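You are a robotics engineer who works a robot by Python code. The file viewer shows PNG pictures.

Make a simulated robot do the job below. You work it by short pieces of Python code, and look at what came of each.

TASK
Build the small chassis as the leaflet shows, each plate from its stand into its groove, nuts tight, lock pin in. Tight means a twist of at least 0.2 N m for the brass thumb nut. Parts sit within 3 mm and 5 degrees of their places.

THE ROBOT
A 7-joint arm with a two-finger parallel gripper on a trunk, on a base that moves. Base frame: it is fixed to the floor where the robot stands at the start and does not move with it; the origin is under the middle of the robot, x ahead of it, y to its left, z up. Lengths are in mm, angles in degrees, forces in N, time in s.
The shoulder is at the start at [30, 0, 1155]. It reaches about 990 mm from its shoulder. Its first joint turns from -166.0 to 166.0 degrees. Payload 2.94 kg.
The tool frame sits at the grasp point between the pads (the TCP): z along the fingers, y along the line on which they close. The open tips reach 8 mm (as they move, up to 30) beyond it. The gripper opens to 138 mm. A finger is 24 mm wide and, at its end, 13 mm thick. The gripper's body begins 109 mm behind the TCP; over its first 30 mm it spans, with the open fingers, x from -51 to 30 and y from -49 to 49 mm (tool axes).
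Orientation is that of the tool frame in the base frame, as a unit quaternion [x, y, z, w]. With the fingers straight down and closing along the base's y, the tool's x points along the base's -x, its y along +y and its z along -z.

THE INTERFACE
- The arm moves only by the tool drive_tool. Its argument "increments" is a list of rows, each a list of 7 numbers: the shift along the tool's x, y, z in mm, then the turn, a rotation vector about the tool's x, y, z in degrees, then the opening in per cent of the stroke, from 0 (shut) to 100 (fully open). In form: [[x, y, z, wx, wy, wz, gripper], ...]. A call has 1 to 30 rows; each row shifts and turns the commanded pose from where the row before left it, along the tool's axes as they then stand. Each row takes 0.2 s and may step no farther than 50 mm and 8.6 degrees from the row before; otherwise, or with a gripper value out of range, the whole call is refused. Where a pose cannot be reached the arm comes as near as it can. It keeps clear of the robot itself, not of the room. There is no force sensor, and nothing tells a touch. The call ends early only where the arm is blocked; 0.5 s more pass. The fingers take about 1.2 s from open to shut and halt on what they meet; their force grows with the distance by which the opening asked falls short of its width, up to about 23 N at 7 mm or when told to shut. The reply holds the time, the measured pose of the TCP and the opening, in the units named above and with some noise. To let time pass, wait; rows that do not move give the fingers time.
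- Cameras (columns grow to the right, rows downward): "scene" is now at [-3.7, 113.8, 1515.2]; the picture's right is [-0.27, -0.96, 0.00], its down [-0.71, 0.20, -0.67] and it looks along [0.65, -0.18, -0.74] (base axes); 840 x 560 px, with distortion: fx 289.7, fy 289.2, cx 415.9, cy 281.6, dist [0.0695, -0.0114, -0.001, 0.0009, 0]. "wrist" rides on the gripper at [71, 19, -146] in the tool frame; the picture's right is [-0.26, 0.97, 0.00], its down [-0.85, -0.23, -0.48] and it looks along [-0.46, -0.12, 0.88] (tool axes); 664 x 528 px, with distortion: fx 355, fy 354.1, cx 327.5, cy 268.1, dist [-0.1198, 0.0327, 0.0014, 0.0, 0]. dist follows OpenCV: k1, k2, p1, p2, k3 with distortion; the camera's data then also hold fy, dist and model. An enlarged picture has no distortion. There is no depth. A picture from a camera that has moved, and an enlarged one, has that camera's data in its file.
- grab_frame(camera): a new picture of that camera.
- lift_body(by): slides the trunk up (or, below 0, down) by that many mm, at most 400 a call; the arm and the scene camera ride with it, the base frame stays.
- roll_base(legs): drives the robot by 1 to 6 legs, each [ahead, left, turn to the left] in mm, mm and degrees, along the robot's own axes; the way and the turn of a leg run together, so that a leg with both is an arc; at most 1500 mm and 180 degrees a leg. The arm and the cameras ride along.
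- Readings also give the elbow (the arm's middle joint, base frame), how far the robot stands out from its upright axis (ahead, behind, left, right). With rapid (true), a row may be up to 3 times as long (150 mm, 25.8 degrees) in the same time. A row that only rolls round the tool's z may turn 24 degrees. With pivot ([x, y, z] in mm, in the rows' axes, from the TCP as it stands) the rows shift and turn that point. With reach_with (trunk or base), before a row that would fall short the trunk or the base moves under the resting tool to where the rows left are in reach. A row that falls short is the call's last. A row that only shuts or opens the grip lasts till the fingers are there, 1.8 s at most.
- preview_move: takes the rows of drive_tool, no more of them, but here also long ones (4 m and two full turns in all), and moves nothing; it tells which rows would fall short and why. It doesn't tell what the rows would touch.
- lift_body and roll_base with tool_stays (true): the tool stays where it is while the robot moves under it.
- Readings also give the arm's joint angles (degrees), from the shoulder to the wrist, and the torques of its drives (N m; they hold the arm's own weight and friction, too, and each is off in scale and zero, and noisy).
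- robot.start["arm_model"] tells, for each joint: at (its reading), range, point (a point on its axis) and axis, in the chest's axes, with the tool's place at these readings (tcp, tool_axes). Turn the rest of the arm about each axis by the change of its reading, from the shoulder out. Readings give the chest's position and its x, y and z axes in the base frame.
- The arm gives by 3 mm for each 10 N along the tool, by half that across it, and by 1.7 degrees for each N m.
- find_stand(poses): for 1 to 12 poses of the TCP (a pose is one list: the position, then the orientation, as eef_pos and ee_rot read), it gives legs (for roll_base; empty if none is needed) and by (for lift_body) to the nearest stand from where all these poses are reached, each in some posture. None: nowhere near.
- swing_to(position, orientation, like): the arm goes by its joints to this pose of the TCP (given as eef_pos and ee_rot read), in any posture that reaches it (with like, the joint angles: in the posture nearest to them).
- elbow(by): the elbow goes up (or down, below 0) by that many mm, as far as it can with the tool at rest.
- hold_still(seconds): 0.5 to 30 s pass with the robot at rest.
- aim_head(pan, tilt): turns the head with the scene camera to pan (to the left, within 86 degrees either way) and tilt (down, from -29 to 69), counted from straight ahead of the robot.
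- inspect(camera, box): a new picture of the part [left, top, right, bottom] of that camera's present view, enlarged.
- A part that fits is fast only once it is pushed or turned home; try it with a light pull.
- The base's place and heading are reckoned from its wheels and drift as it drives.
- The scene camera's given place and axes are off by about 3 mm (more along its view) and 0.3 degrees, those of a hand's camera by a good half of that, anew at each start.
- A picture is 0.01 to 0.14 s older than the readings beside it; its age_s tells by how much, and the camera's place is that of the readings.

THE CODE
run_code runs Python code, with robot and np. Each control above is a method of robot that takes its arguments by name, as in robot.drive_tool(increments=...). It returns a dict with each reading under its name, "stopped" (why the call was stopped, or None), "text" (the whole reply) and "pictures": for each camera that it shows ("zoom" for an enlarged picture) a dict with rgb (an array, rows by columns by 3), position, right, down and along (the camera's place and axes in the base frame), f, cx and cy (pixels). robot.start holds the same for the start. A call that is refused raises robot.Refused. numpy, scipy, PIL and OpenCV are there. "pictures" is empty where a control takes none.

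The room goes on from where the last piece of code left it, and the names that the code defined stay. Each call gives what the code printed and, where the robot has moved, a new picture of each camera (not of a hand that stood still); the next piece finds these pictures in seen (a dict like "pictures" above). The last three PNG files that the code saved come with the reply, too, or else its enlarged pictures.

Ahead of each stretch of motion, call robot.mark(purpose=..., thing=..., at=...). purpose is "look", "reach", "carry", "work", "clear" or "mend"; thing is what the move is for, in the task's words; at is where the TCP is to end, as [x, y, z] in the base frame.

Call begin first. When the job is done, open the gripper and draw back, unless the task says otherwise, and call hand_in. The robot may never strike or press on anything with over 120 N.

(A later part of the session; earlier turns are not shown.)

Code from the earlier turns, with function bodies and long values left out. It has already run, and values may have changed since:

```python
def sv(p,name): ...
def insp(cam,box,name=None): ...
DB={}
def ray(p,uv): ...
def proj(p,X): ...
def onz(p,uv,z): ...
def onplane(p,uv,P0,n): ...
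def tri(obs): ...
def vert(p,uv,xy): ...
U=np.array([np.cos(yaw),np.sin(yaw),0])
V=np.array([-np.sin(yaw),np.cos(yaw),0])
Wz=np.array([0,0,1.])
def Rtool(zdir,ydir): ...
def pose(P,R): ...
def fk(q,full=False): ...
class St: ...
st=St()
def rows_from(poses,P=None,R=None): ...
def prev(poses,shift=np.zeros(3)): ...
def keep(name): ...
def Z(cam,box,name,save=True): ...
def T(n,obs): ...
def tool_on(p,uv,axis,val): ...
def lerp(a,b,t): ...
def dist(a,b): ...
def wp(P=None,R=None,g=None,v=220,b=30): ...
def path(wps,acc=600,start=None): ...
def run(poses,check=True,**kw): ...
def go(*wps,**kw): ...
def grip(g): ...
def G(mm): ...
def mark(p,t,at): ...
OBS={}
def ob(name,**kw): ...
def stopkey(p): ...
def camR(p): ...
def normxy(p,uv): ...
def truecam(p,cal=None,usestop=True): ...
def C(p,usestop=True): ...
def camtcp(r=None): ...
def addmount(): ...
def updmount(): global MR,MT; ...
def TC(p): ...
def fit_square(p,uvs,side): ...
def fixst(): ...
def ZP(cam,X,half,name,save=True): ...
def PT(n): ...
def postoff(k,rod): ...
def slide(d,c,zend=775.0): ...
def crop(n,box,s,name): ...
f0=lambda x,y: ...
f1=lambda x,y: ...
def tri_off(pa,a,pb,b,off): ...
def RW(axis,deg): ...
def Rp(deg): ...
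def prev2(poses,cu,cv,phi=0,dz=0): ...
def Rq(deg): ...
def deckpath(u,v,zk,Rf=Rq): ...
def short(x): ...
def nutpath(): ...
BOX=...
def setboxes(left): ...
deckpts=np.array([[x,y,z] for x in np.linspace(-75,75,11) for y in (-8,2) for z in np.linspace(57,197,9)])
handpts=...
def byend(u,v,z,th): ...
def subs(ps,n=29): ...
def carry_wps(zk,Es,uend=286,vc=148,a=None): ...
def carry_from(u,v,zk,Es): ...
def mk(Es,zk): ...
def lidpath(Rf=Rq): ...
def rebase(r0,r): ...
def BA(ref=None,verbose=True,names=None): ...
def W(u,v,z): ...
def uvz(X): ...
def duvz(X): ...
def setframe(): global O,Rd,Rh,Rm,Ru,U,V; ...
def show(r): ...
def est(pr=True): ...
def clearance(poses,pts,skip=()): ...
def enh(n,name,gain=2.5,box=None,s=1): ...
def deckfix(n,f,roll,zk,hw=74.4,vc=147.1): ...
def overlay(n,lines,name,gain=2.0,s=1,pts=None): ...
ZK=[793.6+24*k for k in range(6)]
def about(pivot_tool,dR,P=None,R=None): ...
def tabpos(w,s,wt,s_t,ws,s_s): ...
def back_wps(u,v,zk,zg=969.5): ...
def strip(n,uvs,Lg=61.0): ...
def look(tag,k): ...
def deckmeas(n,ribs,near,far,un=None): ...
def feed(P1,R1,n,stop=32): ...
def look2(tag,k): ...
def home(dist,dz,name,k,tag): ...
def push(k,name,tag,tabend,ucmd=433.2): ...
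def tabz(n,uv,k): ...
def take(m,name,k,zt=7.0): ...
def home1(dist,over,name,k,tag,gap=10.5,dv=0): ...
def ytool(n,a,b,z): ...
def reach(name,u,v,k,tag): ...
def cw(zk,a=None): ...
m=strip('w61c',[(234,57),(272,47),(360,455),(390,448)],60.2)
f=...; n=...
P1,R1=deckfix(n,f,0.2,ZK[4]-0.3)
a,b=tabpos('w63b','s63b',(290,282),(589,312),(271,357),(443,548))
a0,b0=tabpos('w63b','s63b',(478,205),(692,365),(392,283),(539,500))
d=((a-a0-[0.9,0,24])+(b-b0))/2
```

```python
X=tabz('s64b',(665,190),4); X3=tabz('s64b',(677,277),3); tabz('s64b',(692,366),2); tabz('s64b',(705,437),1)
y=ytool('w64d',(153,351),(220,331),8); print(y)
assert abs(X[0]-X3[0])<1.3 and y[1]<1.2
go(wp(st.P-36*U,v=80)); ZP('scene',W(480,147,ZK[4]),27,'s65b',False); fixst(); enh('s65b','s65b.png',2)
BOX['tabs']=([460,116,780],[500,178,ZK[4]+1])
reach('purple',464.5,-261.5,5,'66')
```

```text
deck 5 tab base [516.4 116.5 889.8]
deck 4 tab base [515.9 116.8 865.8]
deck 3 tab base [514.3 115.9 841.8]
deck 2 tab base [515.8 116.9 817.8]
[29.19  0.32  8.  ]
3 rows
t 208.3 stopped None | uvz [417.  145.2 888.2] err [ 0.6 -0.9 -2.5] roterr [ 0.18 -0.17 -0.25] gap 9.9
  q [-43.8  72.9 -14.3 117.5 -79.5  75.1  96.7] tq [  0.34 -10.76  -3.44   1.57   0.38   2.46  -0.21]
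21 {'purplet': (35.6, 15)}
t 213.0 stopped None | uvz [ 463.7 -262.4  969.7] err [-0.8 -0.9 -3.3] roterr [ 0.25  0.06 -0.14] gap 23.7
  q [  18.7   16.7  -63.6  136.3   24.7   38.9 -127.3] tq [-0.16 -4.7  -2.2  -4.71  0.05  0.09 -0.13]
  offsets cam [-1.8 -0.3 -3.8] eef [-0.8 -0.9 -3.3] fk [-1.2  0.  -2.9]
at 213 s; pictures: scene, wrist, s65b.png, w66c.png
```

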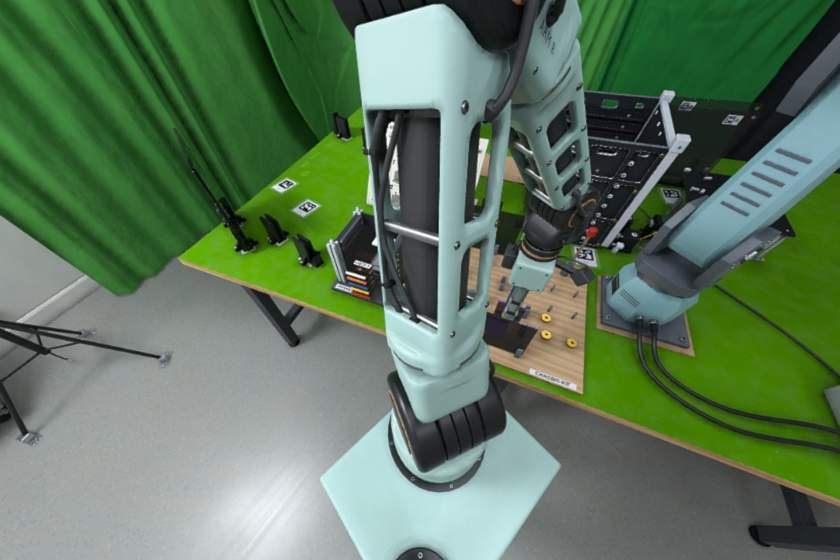

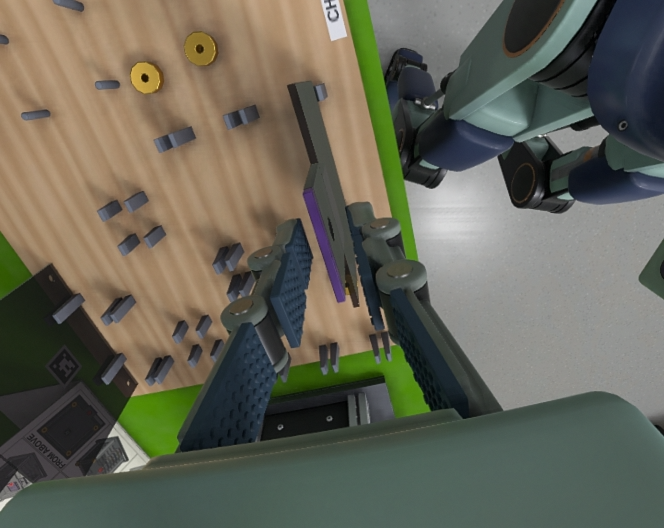

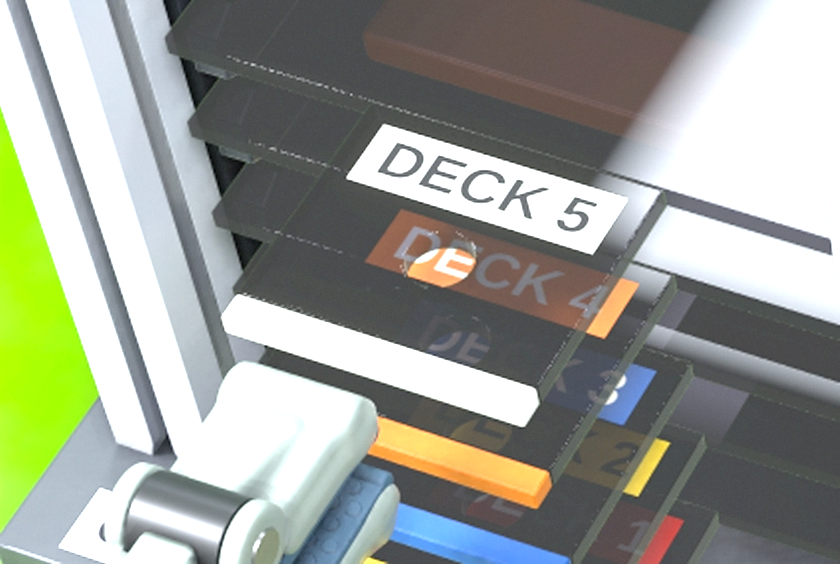

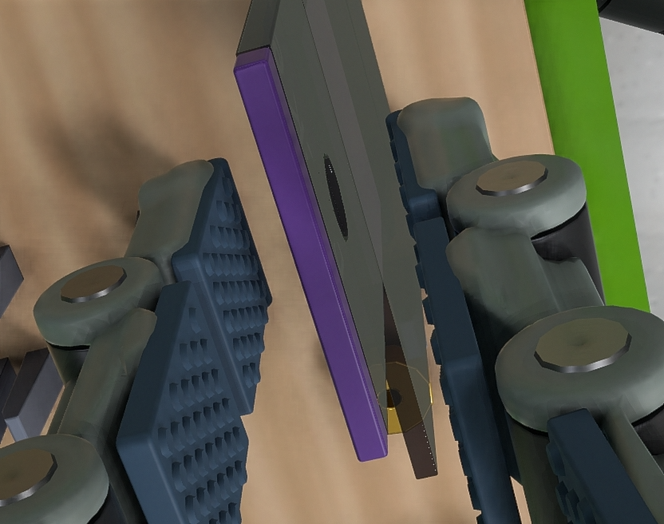

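```python
keep('v66'); fixst()
m=strip('w66c',[(233,70),(271,60),(359,462),(388,456)],60.2)
setboxes([])
def cw(zk,a=None):
    a=uvz(st.P) if a is None else a
    Es=[(480,-20,930,15,60),(456,150,zk+45,58,60),(470,147.5,zk+12,90,10)]
    P,R=about([0,0,15],RW(V,-2.0)@RW(Wz,0.4)@RW(U,-0.3),W(287,146.5,zk+2.0),Rq(90))
    return [wp(W(a[0],a[1],1030),v=120,b=20)]+[wp(*byend(*E),b=b) for *E,b in Es]+[wp(P,R,v=80)]
ps=path(cw(ZK[5])); print(len(ps),clearance(ps,deckpts+[0,0,4],('table',)),clearance(ps,handpts)); print(prev(subs(ps,29)+[(W(456,147,ZK[5]),Rq(90),0)]))
```

```text
strip centre [-0.2  -1.38  5.67] yaw -0.1
20 {'chassis': (7.4, 9), 'tabs': (28.7, 19)} {}
would fall short: row 16, 17, 18, 19, 20, 21 (row 16: the arm would meet the robot's body; short by 20.0 mm and 5.0 degrees; another posture of the arm reaches the last pose; with reach_with the robot looks for a place from which the rows are in reach)
at 213 s; pictures: scene, wrist
```

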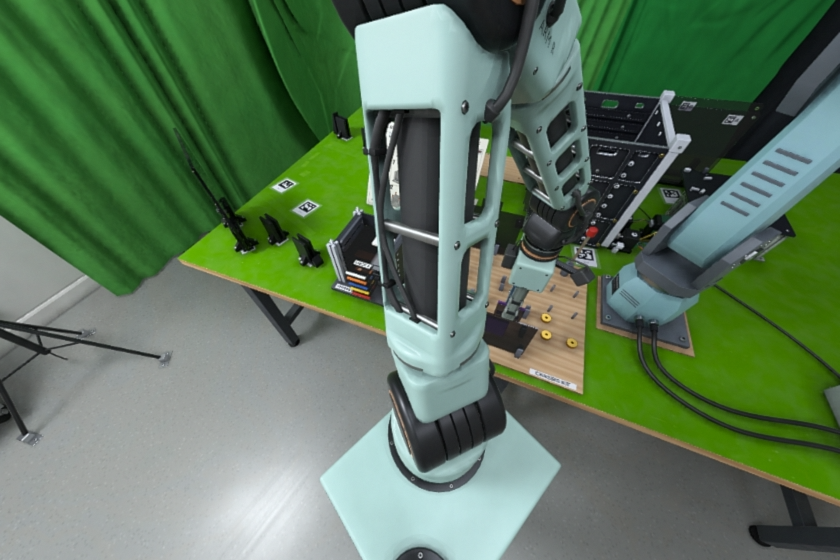

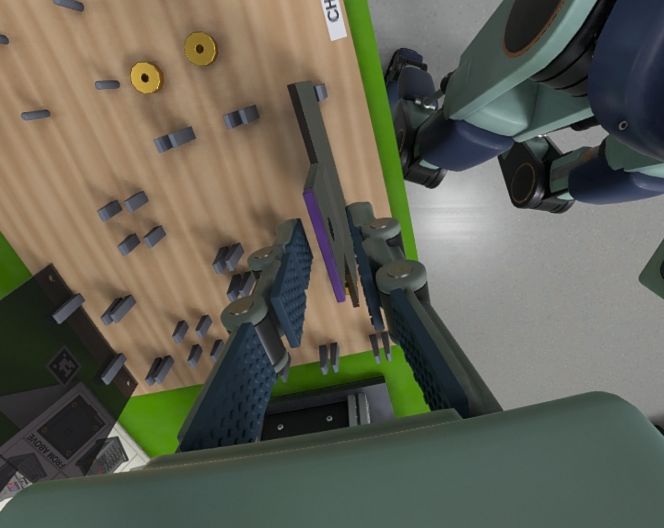

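```python
def cwv(zk,zl,Es,a=None):
    a=uvz(st.P) if a is None else a
    P,R=about([0,0,15],RW(V,-2.0)@RW(Wz,0.4)@RW(U,-0.3),W(287,146.5,zk+2.0),Rq(90))
    return [wp(W(a[0],a[1],1010),v=120,b=10),wp(W(a[0],a[1],zl),v=220,b=45)]+[wp(*byend(*E),b=b) for *E,b in Es]+[wp(P,R,v=80)]
zk=ZK[5]
for zl,Es in [(1200,[(475,90,1006,25,50),(456,150,zk+65,58,60),(470,147.5,zk+14,90,10)]),
              (1100,[(500,100,1000,20,50),(456,170,zk+55,58,60),(470,147.5,zk+14,90,10)]),
              (1100,[(520,130,1000,20,60),(460,190,zk+65,58,60),(470,150,zk+14,90,10)]),
              (1130,[(540,120,1005,25,60),(470,170,zk+75,62,50),(470,150,zk+14,90,10)])]:
    ps=path(cwv(zk,zl,Es)); print(len(ps),clearance(ps[:-1],deckpts+[0,0,4],('table',)),clearance(ps,handpts)); print('  ',prev(subs(ps,29)+[(W(456,147,zk),Rq(90),0)])[:130])
```

```text
24 {'chassis': (15.5, 22), 'tabs': (32.2, 22)} {}
   would fall short: row 20, 21, 22, 23, 24, 25 (row 20: the arm would meet the robot's body; short by 14.0 mm and 3.0 degrees; anoth
23 {'chassis': (11.9, 9), 'tabs': (32.2, 21)} {}
   would fall short: row 19, 20, 21, 22, 23, 24 (row 19: the arm would meet the robot's body; short by 10.0 mm and 2.0 degrees; anoth
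23 {'chassis': (7.4, 9), 'tabs': (32.2, 21)} {}
   every row is in reach
23 {'chassis': (14.3, 9), 'tabs': (32.2, 21)} {}
   would fall short: row 20, 21, 22, 23, 24 (row 20: the arm would meet the robot's body; short by 43.0 mm and 7.0 degrees; another p
at 213 s; pictures: scene, wrist
```

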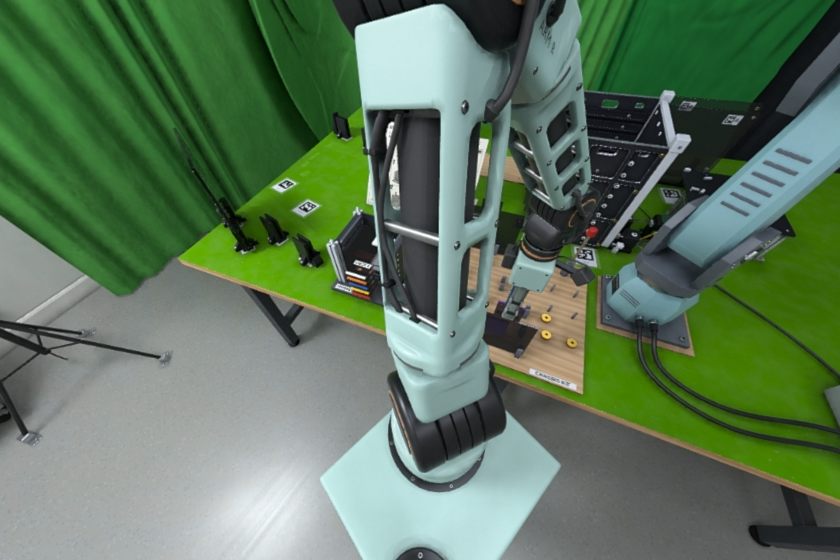

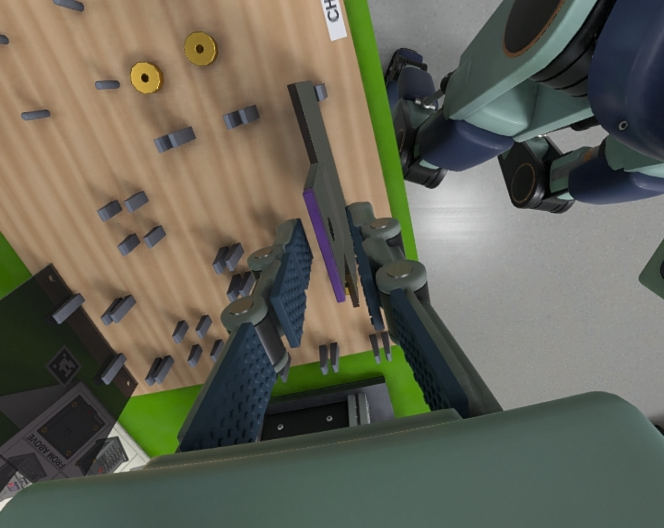

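```python
def cw(zk,a=None): return cwv(zk,1150,[(485,110,1010,20,60),(456,215,zk+50,58,60),(470,152,zk+12,90,10)],a)
ps=path(cw(zk)); cl=clearance(ps[:-1],deckpts+[0,0,4],('table',)); print(len(ps),cl); t=prev(subs(ps,29)+[(W(456,147,zk),Rq(90),0)]); print(t)
assert 'every' in t and cl['chassis'][0]>12
take(m,'purple',5); look('67',5)
```

```text
24 {'chassis': (15.7, 22), 'tabs': (31.2, 22)}
every row is in reach
t 213.6 stopped None | uvz [ 463.4 -263.6  970.8] err [-2.2 -2.  -3.5] roterr [ 0.26  0.23 -0.14] gap 4.3
  q [  18.7   16.6  -63.7  136.1   24.5   39.2 -127.2] tq [ 0.55 -4.43 -1.75 -5.2   0.24  0.1  -0.17]
24 {'chassis': (7.5, 23), 'tabs': (28.7, 23)} {}
t 221.3 stopped None | uvz [286.3 146.8 914.6] err [-0.8  0.4 -0.5] roterr [ 0.38  0.45 -0.43] gap 4.3
  q [ 89.8 -83.4 139.4 114.7 -30.1  57.1  63.2] tq [ 0.88  9.4  -6.24  3.16 -0.65  2.83 -0.26]
  offsets cam [-0.3  1.4 -0.3] eef [-0.8  0.4 -0.5] fk [ 0.3 -0.1 -1.8]
at 221 s; pictures: scene, wrist, w67a.png, s67a.png
```

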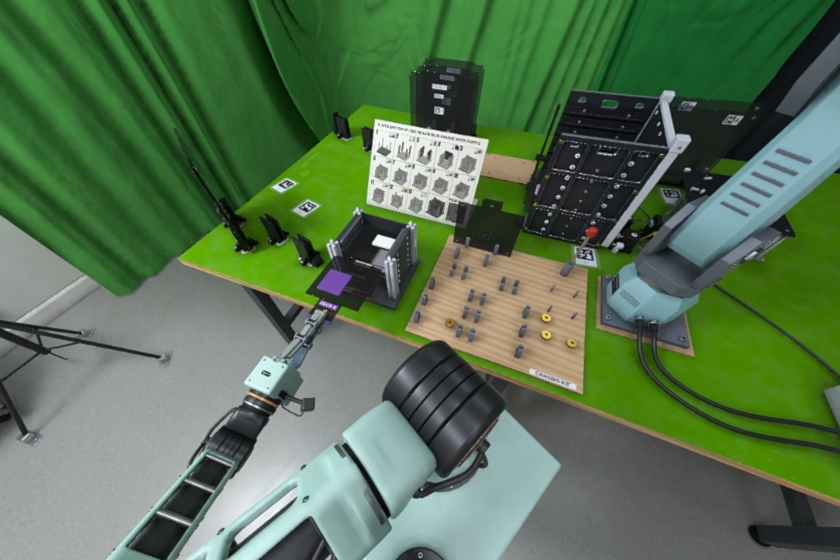

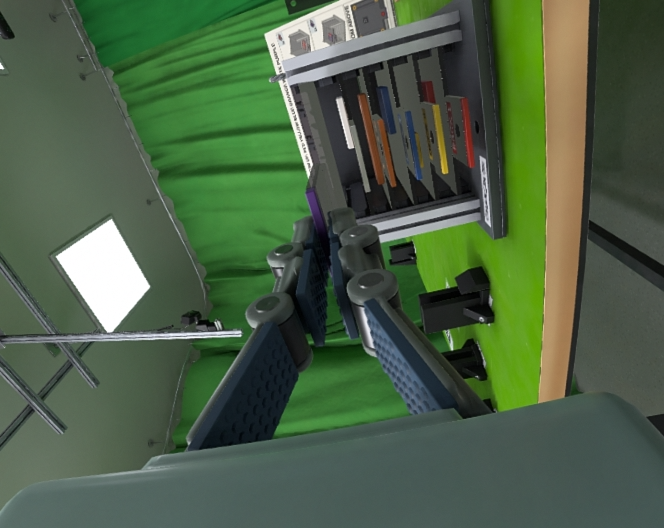

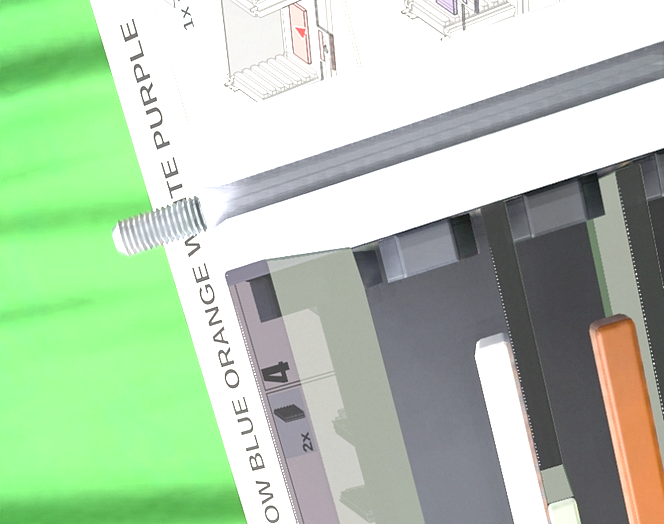

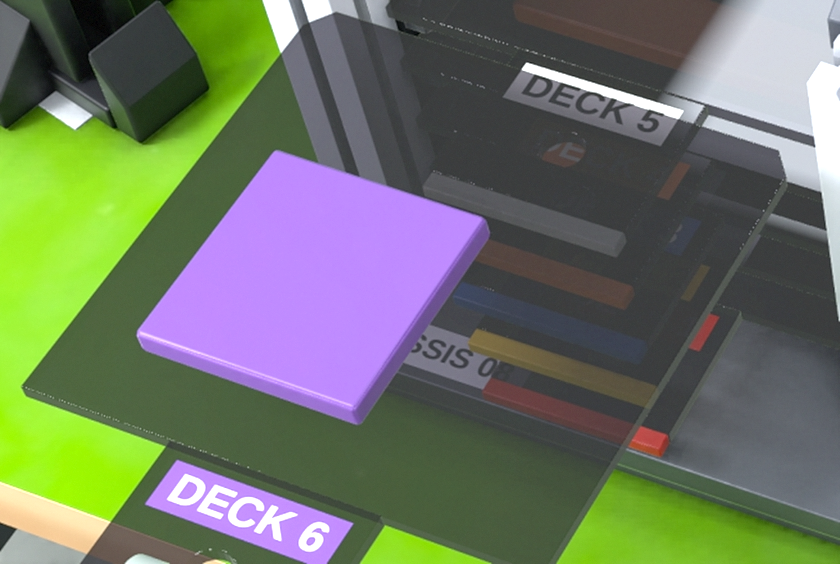

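```python
import inspect as _i
ribs=[((406,277),5,-1), ((459,260),4,1), ((532,237),4,-1), ((587,219),3,1)]
n,f=deckmeas('w67a',ribs,(267,261),(352,248),uvz(est(False))[0]+62)
print(n,f)
sv(DB['w67a'],'a.png'); sv(DB['s67a'],'b.png')
```

```text
rib corr [ 0.   -0.2  -0.44] spread [0.   0.06 0.39]
near [348.7  72.8 912.6] far [481.4  72.1 912.2]
[348.728  72.823 912.576] [481.428  72.131 912.178]
at 221 s; pictures: a.png, b.png
```

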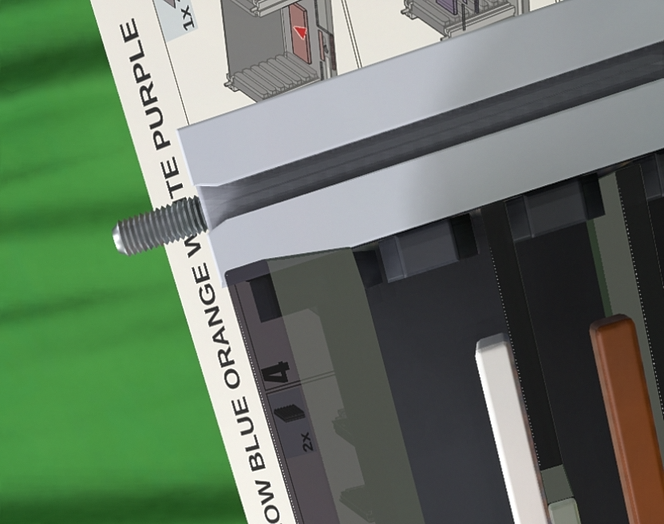

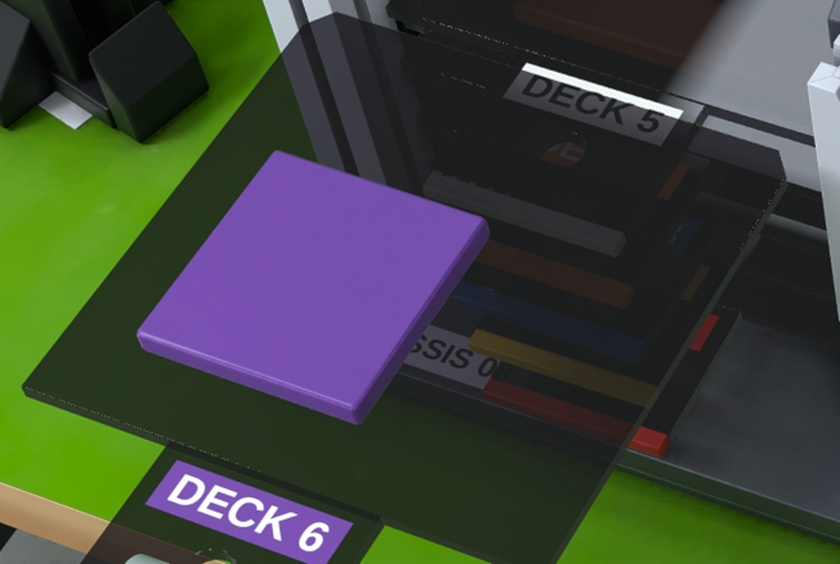

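```python
P1,R1=deckfix(n,f,0.1,ZK[5]-0.3)
mark('carry','purple plate',W(456,147,ZK[5]))
feed(P1,R1,n); look2('68',5)
print(st.r['joint angles'])
```

```text
pitch -0.17 yaw -0.30 roll 0.10 shift [-0.4 -0.4 -1.6]
12 rows
t 224.0 stopped None | uvz [422.8 144.9 912.1] err [ 1.5 -1.1 -1.4] roterr [ 0.34  0.4  -0.16] gap 4.3
  q [110.4 -83.  141.2 120.2 -59.   48.8  85.5] tq [ 0.96  9.57 -5.94  4.08  0.42  3.47 -0.26]
  offsets cam [-0.  -1.  -0.4] eef [ 1.5 -1.1 -1.4] fk [ 1.6 -1.5 -0.3]
[110.4, -83.0, 141.2, 120.2, -59.0, 48.8, 85.5]
at 224 s; pictures: scene, wrist, w68b.png, s68b.png
```

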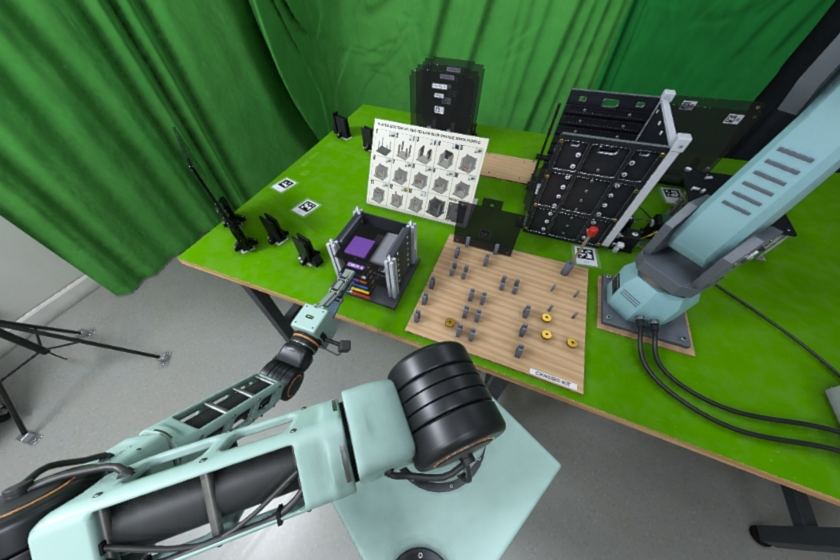

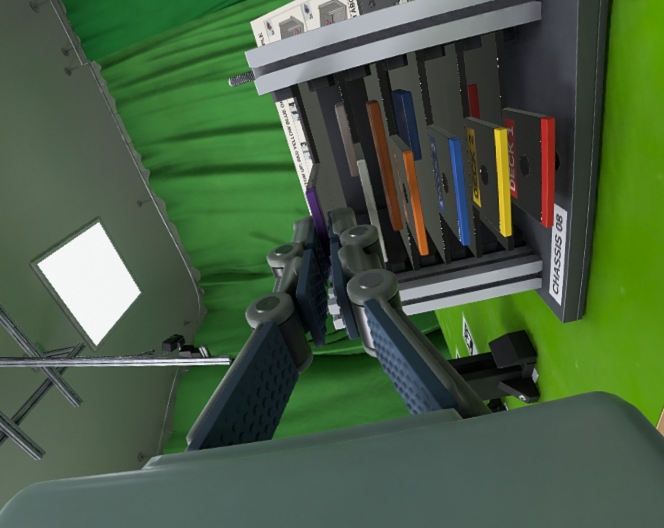

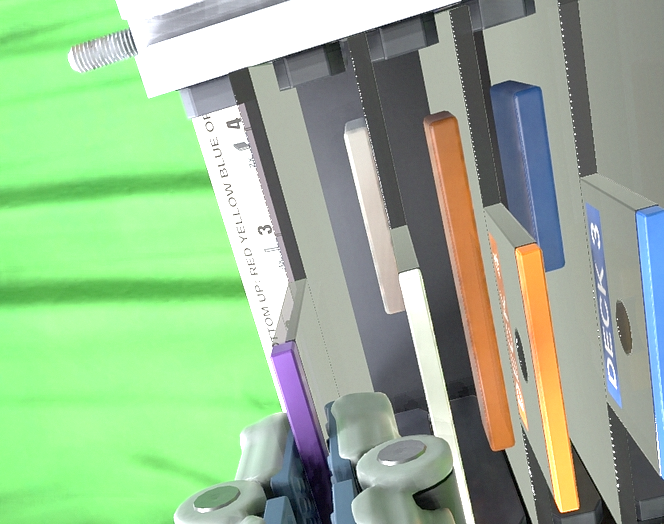

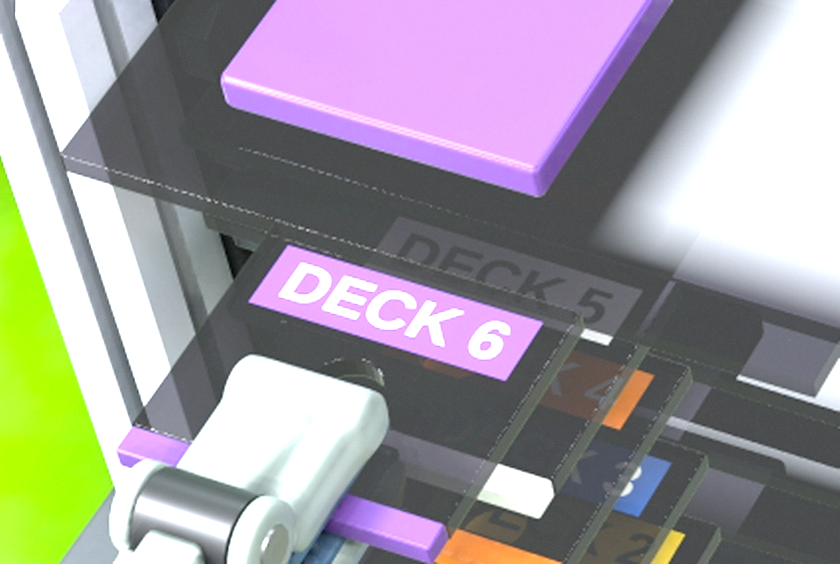

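```python
a,b=tabpos('w68b','s68b',(288,283),(581,314),(272,348),(433,541))
a2,b2=tabpos('w68b','s68b',(392,229),(641,346),(400,272),(541,497))
a3,b3=tabpos('w68b','s68b',(485,206),(689,368),(517,251),(595,545))
print(a-a2,b-b2,a-a3)
tabz('s68b',(581,314),5);tabz('s68b',(641,346),4);tabz('s68b',(689,368),3)
```

```text
tab base [483.7 115.8 916.1] tab end [430.5 115.4 915.5]
tab base [499.3 114.3 890.6] tab end [461.9 115.6 890.5]
tab base [515.5 116.9 866.1] tab end [472.9 117.5 864.4]
[-15.623   1.461  25.553] [-31.4    -0.111  24.945] [-31.817  -1.192  50.04 ]
deck 6 tab base [485.4 116.9 913.8]
deck 5 tab base [500.  116.  889.8]
deck 4 tab base [515.7 117.4 865.8]
at 224 s; pictures: none, as the robot has not moved
```

```python
mark('carry','purple plate',W(454,147,ZK[5]))
home1(32.1,1.7,'purple',5,'69',dv=0.5)
```

```text
5 rows
t 225.2 stopped None | uvz [454.1 145.1 910. ] err [ 0.7 -1.3 -2.6] roterr [ 0.37 -0.53 -0.28] gap 4.3
  q [115.2 -85.1 140.6 118.7 -63.8  46.9  89. ] tq [ 0.13 10.21 -5.31  3.24  0.03  1.32 -0.33]
t 225.8 stopped None | uvz [453.9 145.2 909.8] err [ 0.5 -1.2 -2.8] roterr [ 0.    0.01 -0.22] gap 9.9
  q [116.5 -84.8 142.  118.1 -64.9  48.   89.8] tq [ 0.32 10.36 -5.33  3.09  0.26  1.83 -0.28]
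  offsets cam [ 0.5 -0.1 -1. ] eef [ 0.5 -1.2 -2.8] fk [ 1.4 -0.9 -3.9]
at 226 s; pictures: scene, wrist, w69d.png, w69b.png, s69b.png
```

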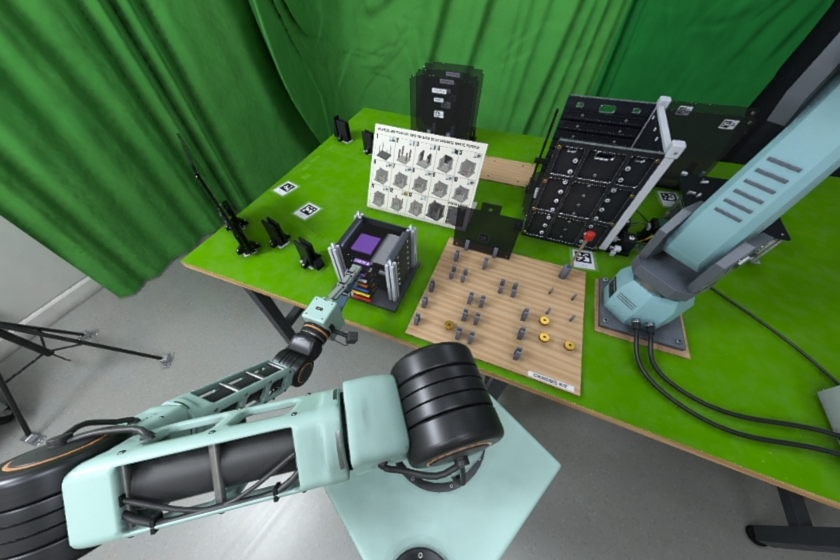

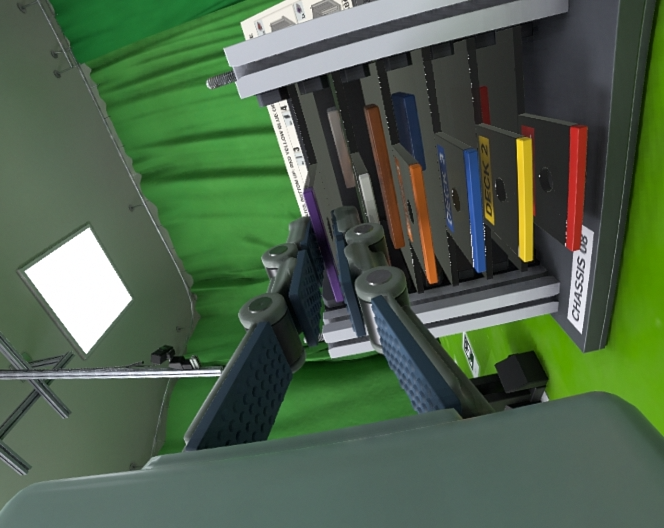

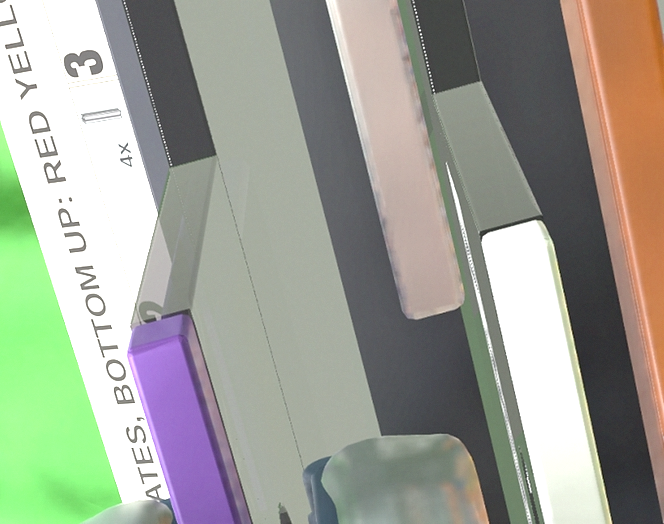

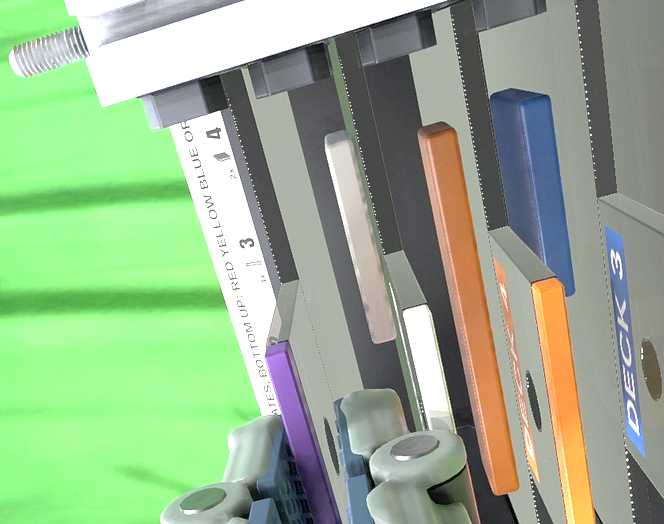

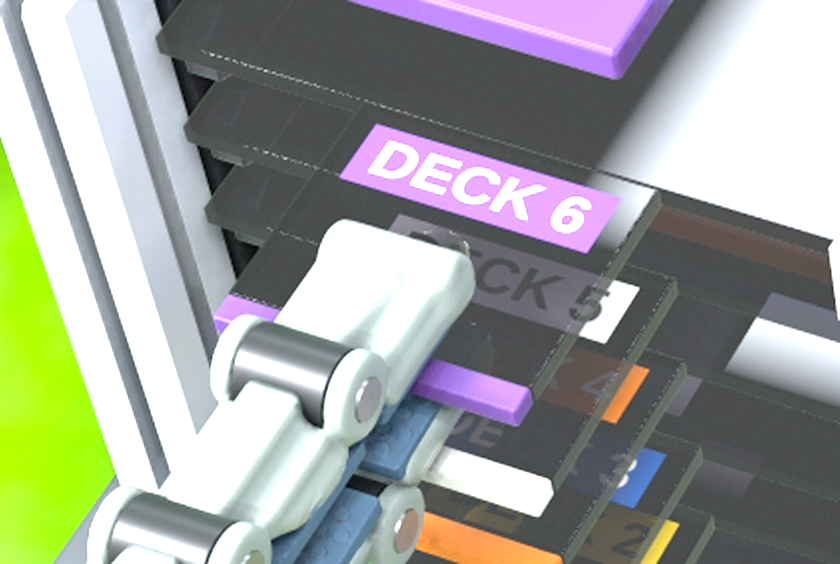

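```python
tabz('s69b',(657,188),5);tabz('s69b',(673,279),4);tabz('s69b',(684,364),3)
print(ytool('w69d',(134,327),(190,312),10.5))
print(st.P@Wz, uvz(st.P))
```

```text
deck 6 tab base [516.8 117.3 913.8]
deck 5 tab base [515.9 116.7 889.8]
deck 4 tab base [515.2 117.2 865.8]
[30.42 -1.2  10.5 ]
912.5573238792757 [453.377 146.453 912.557]
at 226 s; pictures: none, as the robot has not moved
```

```python
ZP('scene',W(806,-144,880),52,'s70a'); ZP('scene',W(787,-417,890),40,'s70b'); ZP('scene',W(560,-410,778),40,'s70c'); fixst()
enh('s70a','s70a.png',2)
print([k for k in OBS if k[:3].lower() in('lid','nut','pin')], {k:list(OBS[k]) for k in OBS if k[:3].lower() in('lid','nut','pin')})
```

```text
['nut1', 'nut2', 'nut3', 'nut4', 'pin', 'lidh'] {'nut1': ['s0b', 'w0a', 'w1a', 'w2b', 'w5d', 'v3_w', 'v9_w', 's37a'], 'nut2': ['s0b', 'w0a', 'w1a', 'w2b', 'w5d', 'v3_w', 'v9_w', 's37a'], 'nut3': ['w0a', 'w1a', 'w2b', 'v3_w', 'v9_w', 'v13_w', 's37a'], 'nut4': ['s0a', 'w0b', 'w5d', 'w19c', 'w33c', 's33c'], 'pin': ['s1b', 's0h'], 'lidh': ['s0g', 'w5e']}
at 226 s; pictures: s70b.png, s70c.png, s70a.png
```

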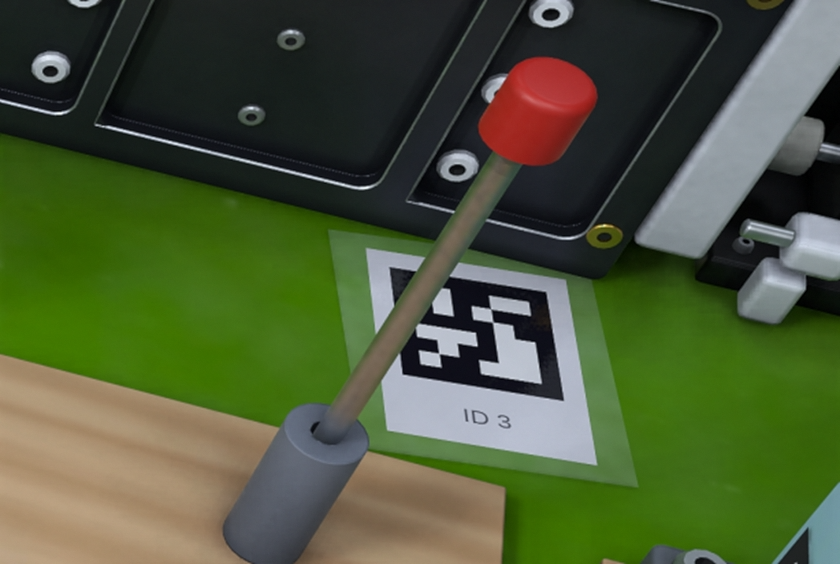

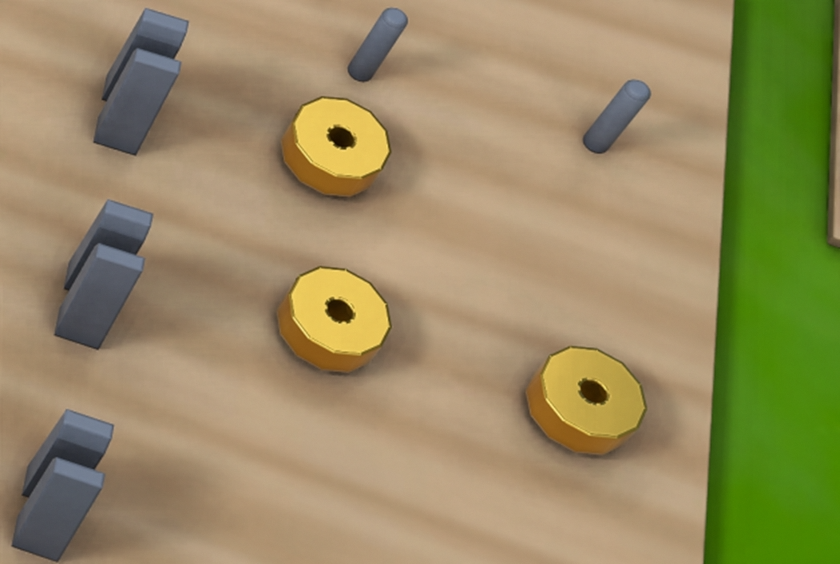

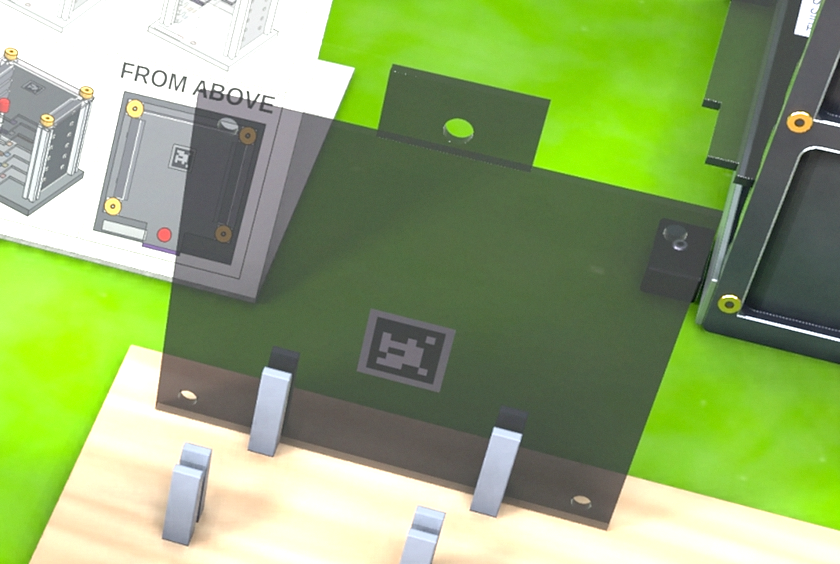

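```python
def whichsee(X,minf=0):
    out=[]
    for n,p in DB.items():
        try:
            c=C(n); uv=proj(c,X)[0]; h,w=p['rgb'].shape[:2]
            d=(X-np.array(c['position']))@np.array(c['along'])
            if d>0 and 5<uv[0]<w-5 and 5<uv[1]<h-5 and p['f']/d>minf: out.append((n,uv.round(0).tolist(),round(p['f']/d,2),p.get('stand')))
        except Exception as e: pass
    return out
for o in whichsee(W(806,-144,965),0.8): print(o)
for k in ['w28b','w56e','w19d']: enh(k,k+'.png',2)
```

```text
('kit', [219.0, 44.0], np.float64(1.08), 0)
('s0g', [401.0, 24.0], np.float64(3.06), 0)
('v1_w', [624.0, 445.0], np.float64(0.83), 1)
('v5_w', [213.0, 346.0], np.float64(0.85), 1)
('w5e', [486.0, 431.0], np.float64(1.84), 1)
('v6_w', [66.0, 376.0], np.float64(0.86), 1)
('v10_w', [191.0, 349.0], np.float64(0.9), 1)
('v12_w', [108.0, 518.0], np.float64(1.53), 1)
('v19_w', [62.0, 226.0], np.float64(2.01), 1)
('w19d', [145.0, 333.0], np.float64(2.84), 1)
('v22_w', [98.0, 425.0], np.float64(0.82), 1)
('v26_w', [205.0, 410.0], np.float64(0.87), 1)
('s27c', [410.0, 76.0], np.float64(2.39), 1)
('w28a', [526.0, 355.0], np.float64(2.88), 1)
('v28_w', [465.0, 253.0], np.float64(2.04), 1)
('w28b', [344.0, 351.0], np.float64(2.66), 1)
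('w29a', [565.0, 404.0], np.float64(3.54), 1)
('v29_w', [504.0, 311.0], np.float64(2.72), 1)
('v30_w', [512.0, 388.0], np.float64(0.89), 1)
('v33_w', [479.0, 407.0], np.float64(1.04), 2)
('v34_w', [35.0, 470.0], np.float64(1.39), 2)
('v56_w', [98.0, 457.0], np.float64(1.42), 3)
('w56e', [240.0, 428.0], np.float64(2.46), 3)
('s70a', [465.0, 111.0], np.float64(2.65), 3)
at 226 s; pictures: w28b.png, w56e.png, w19d.png
```

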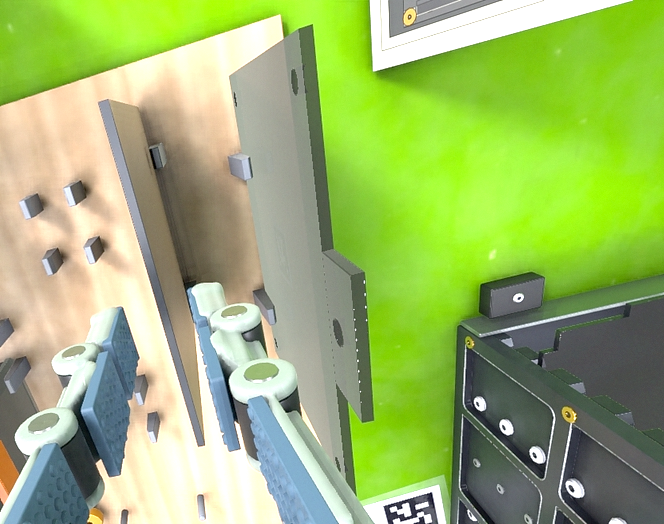

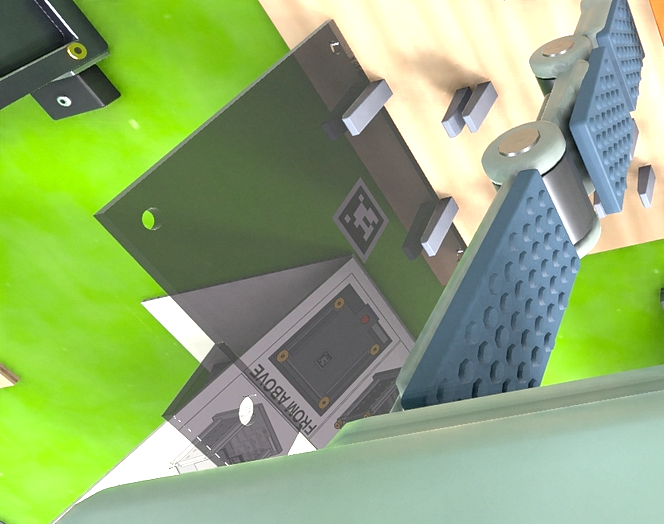

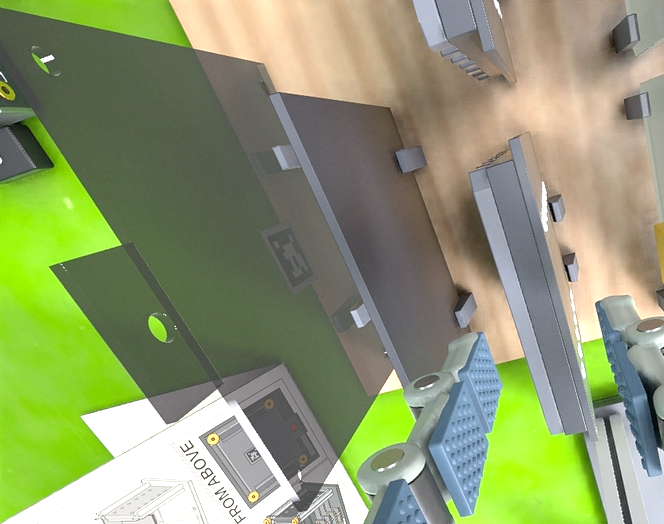

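```python
ob('ldTL',s70a=(392,65),w28b=(365,272),w19d=(165,423))
ob('ldTR',s70a=(550,99),w28b=(373,420),w19d=(50,266),w56e=(162,417))
ob('ldH',s70a=(458,130),w19d=(159,327),w56e=(246,410))
ob('ldUR',s70a=(675,235),w19d=(41,61),w56e=(149,219))
ob('ldLR',s70a=(581,502),w56e=(336,48))
ob('nut1',s70c=(592,391)); ob('nut2',s70c=(339,310)); ob('nut3',s70c=(340,136)); ob('pin',s70b=(554,86))
BA(verbose=['ld','nut','pin'])
p=C('s70a')
uL=uvz(PT('ldH'))[0]
for nm,uv in dict(UL=(228,124),UR=(675,235),LL=(188,396),LR=(581,502),H=(458,130)).items(): print(nm,uvz(onplane(p,uv,W(uL,0,0),U)).round(1))
for o in whichsee(W(787,-417,960),0.7): print(o)
```

```text
cost 184 wrist [-0.237  0.731 -0.329 -0.104 -0.108  0.061] big []
nut1 [ 540.1 -453.4  783.1]
nut2 [ 540.  -388.3  783.1]
nut3 [ 595.7 -382.3  782.9]
nut4 [ 479.3 -131.4  782.6]
pin [ 796.3 -421.3  959.3]
ldTL [ 812.7 -112.5  973.7]
ldTR [ 811.9 -172.   974.5]
ldH [ 809.8 -142.6  953.9]
ldUR [ 810.  -230.8  930.7]
ldLR [ 805.7 -231.   784.1]
UL [789.5 -58.  947.2]
UR [ 789.5 -230.2  945.6]
LL [789.5 -58.3 800.6]
LR [ 789.5 -230.2  800.4]
H [ 789.5 -143.9  969.1]
('s0h', [363.0, 137.0], np.float64(3.98), 0)
('v1_w', [423.0, 485.0], np.float64(0.75), 1)
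('s1b', [302.0, 66.0], np.float64(2.49), 1)
('v2_w', [345.0, 407.0], np.float64(1.22), 1)
('v3_w', [351.0, 506.0], np.float64(1.68), 1)
('v5_w', [32.0, 369.0], np.float64(0.79), 1)
('w5e', [41.0, 496.0], np.float64(1.72), 1)
('v9_w', [455.0, 490.0], np.float64(1.74), 1)
('v10_w', [5.0, 371.0], np.float64(0.84), 1)
('v13_w', [317.0, 426.0], np.float64(2.04), 1)
('s15b', [160.0, 337.0], np.float64(1.14), 1)
('v16_w', [444.0, 405.0], np.float64(2.12), 1)
('v17_w', [72.0, 442.0], np.float64(0.72), 1)
('v25_w', [582.0, 467.0], np.float64(1.87), 1)
('v26_w', [23.0, 426.0], np.float64(0.81), 1)
('v28_w', [458.0, 513.0], np.float64(1.16), 1)
('v33_w', [342.0, 522.0], np.float64(0.77), 2)
('s36a', [633.0, 29.0], np.float64(2.6), 2)
('s70b', [536.0, 102.0], np.float64(3.82), 3)
at 226 s; pictures: none, as the robot has not moved
```

```python
from PIL import Image
def crop(n,uv,h=40,s=6,gain=1.3):
    a=DB[n]['rgb']; x0=int(uv[0]-h); y0=int(uv[1]-h)
    im=Image.fromarray(np.clip(a.astype(float)*gain,0,255).astype(np.uint8)).crop((x0,y0,x0+2*h,y0+2*h)).resize((2*h*s,2*h*s),Image.BICUBIC)
    return im,(x0,y0,s)
def sheet(items,file,h=35,s=5,gain=1.3,cols=3):
    from PIL import ImageDraw
    n=len(items); rows=(n+cols-1)//cols; S=2*h*s
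    im=Image.new('RGB',(S*min(n,cols),S*rows)); meta=[]
    for i,(nm,uv) in enumerate(items):
        c,(x0,y0,_)=crop(nm,uv,h,s,gain); im.paste(c,((i%cols)*S,(i//cols)*S)); ImageDraw.Draw(im).text(((i%cols)*S+3,(i//cols)*S+3),nm,fill=(255,255,0))
        meta.append((nm,x0,y0,(i%cols)*S,(i//cols)*S,s))
    im.save(file); return meta
def unsheet(meta,i,xy):
    nm,x0,y0,ox,oy,s=meta[i]; return (x0+(xy[0]-ox+0.5)/s-0.5,y0+(xy[1]-oy+0.5)/s-0.5)
Xp=W(794,-420,955)
meta=sheet([(n,proj(C(n),Xp)[0]) for n in ['v16_w','v13_w','v25_w','v9_w','w5e','v2_w']],'a.png')
sv(DB['s0h'],'b.png'); sv(DB['s1b'],'c.png'); print(OBS['pin'])
```

```text
{'s1b': (300, 53), 's0h': (358, 116), 's70b': (554, 86)}
at 226 s; pictures: a.png, b.png, c.png
```

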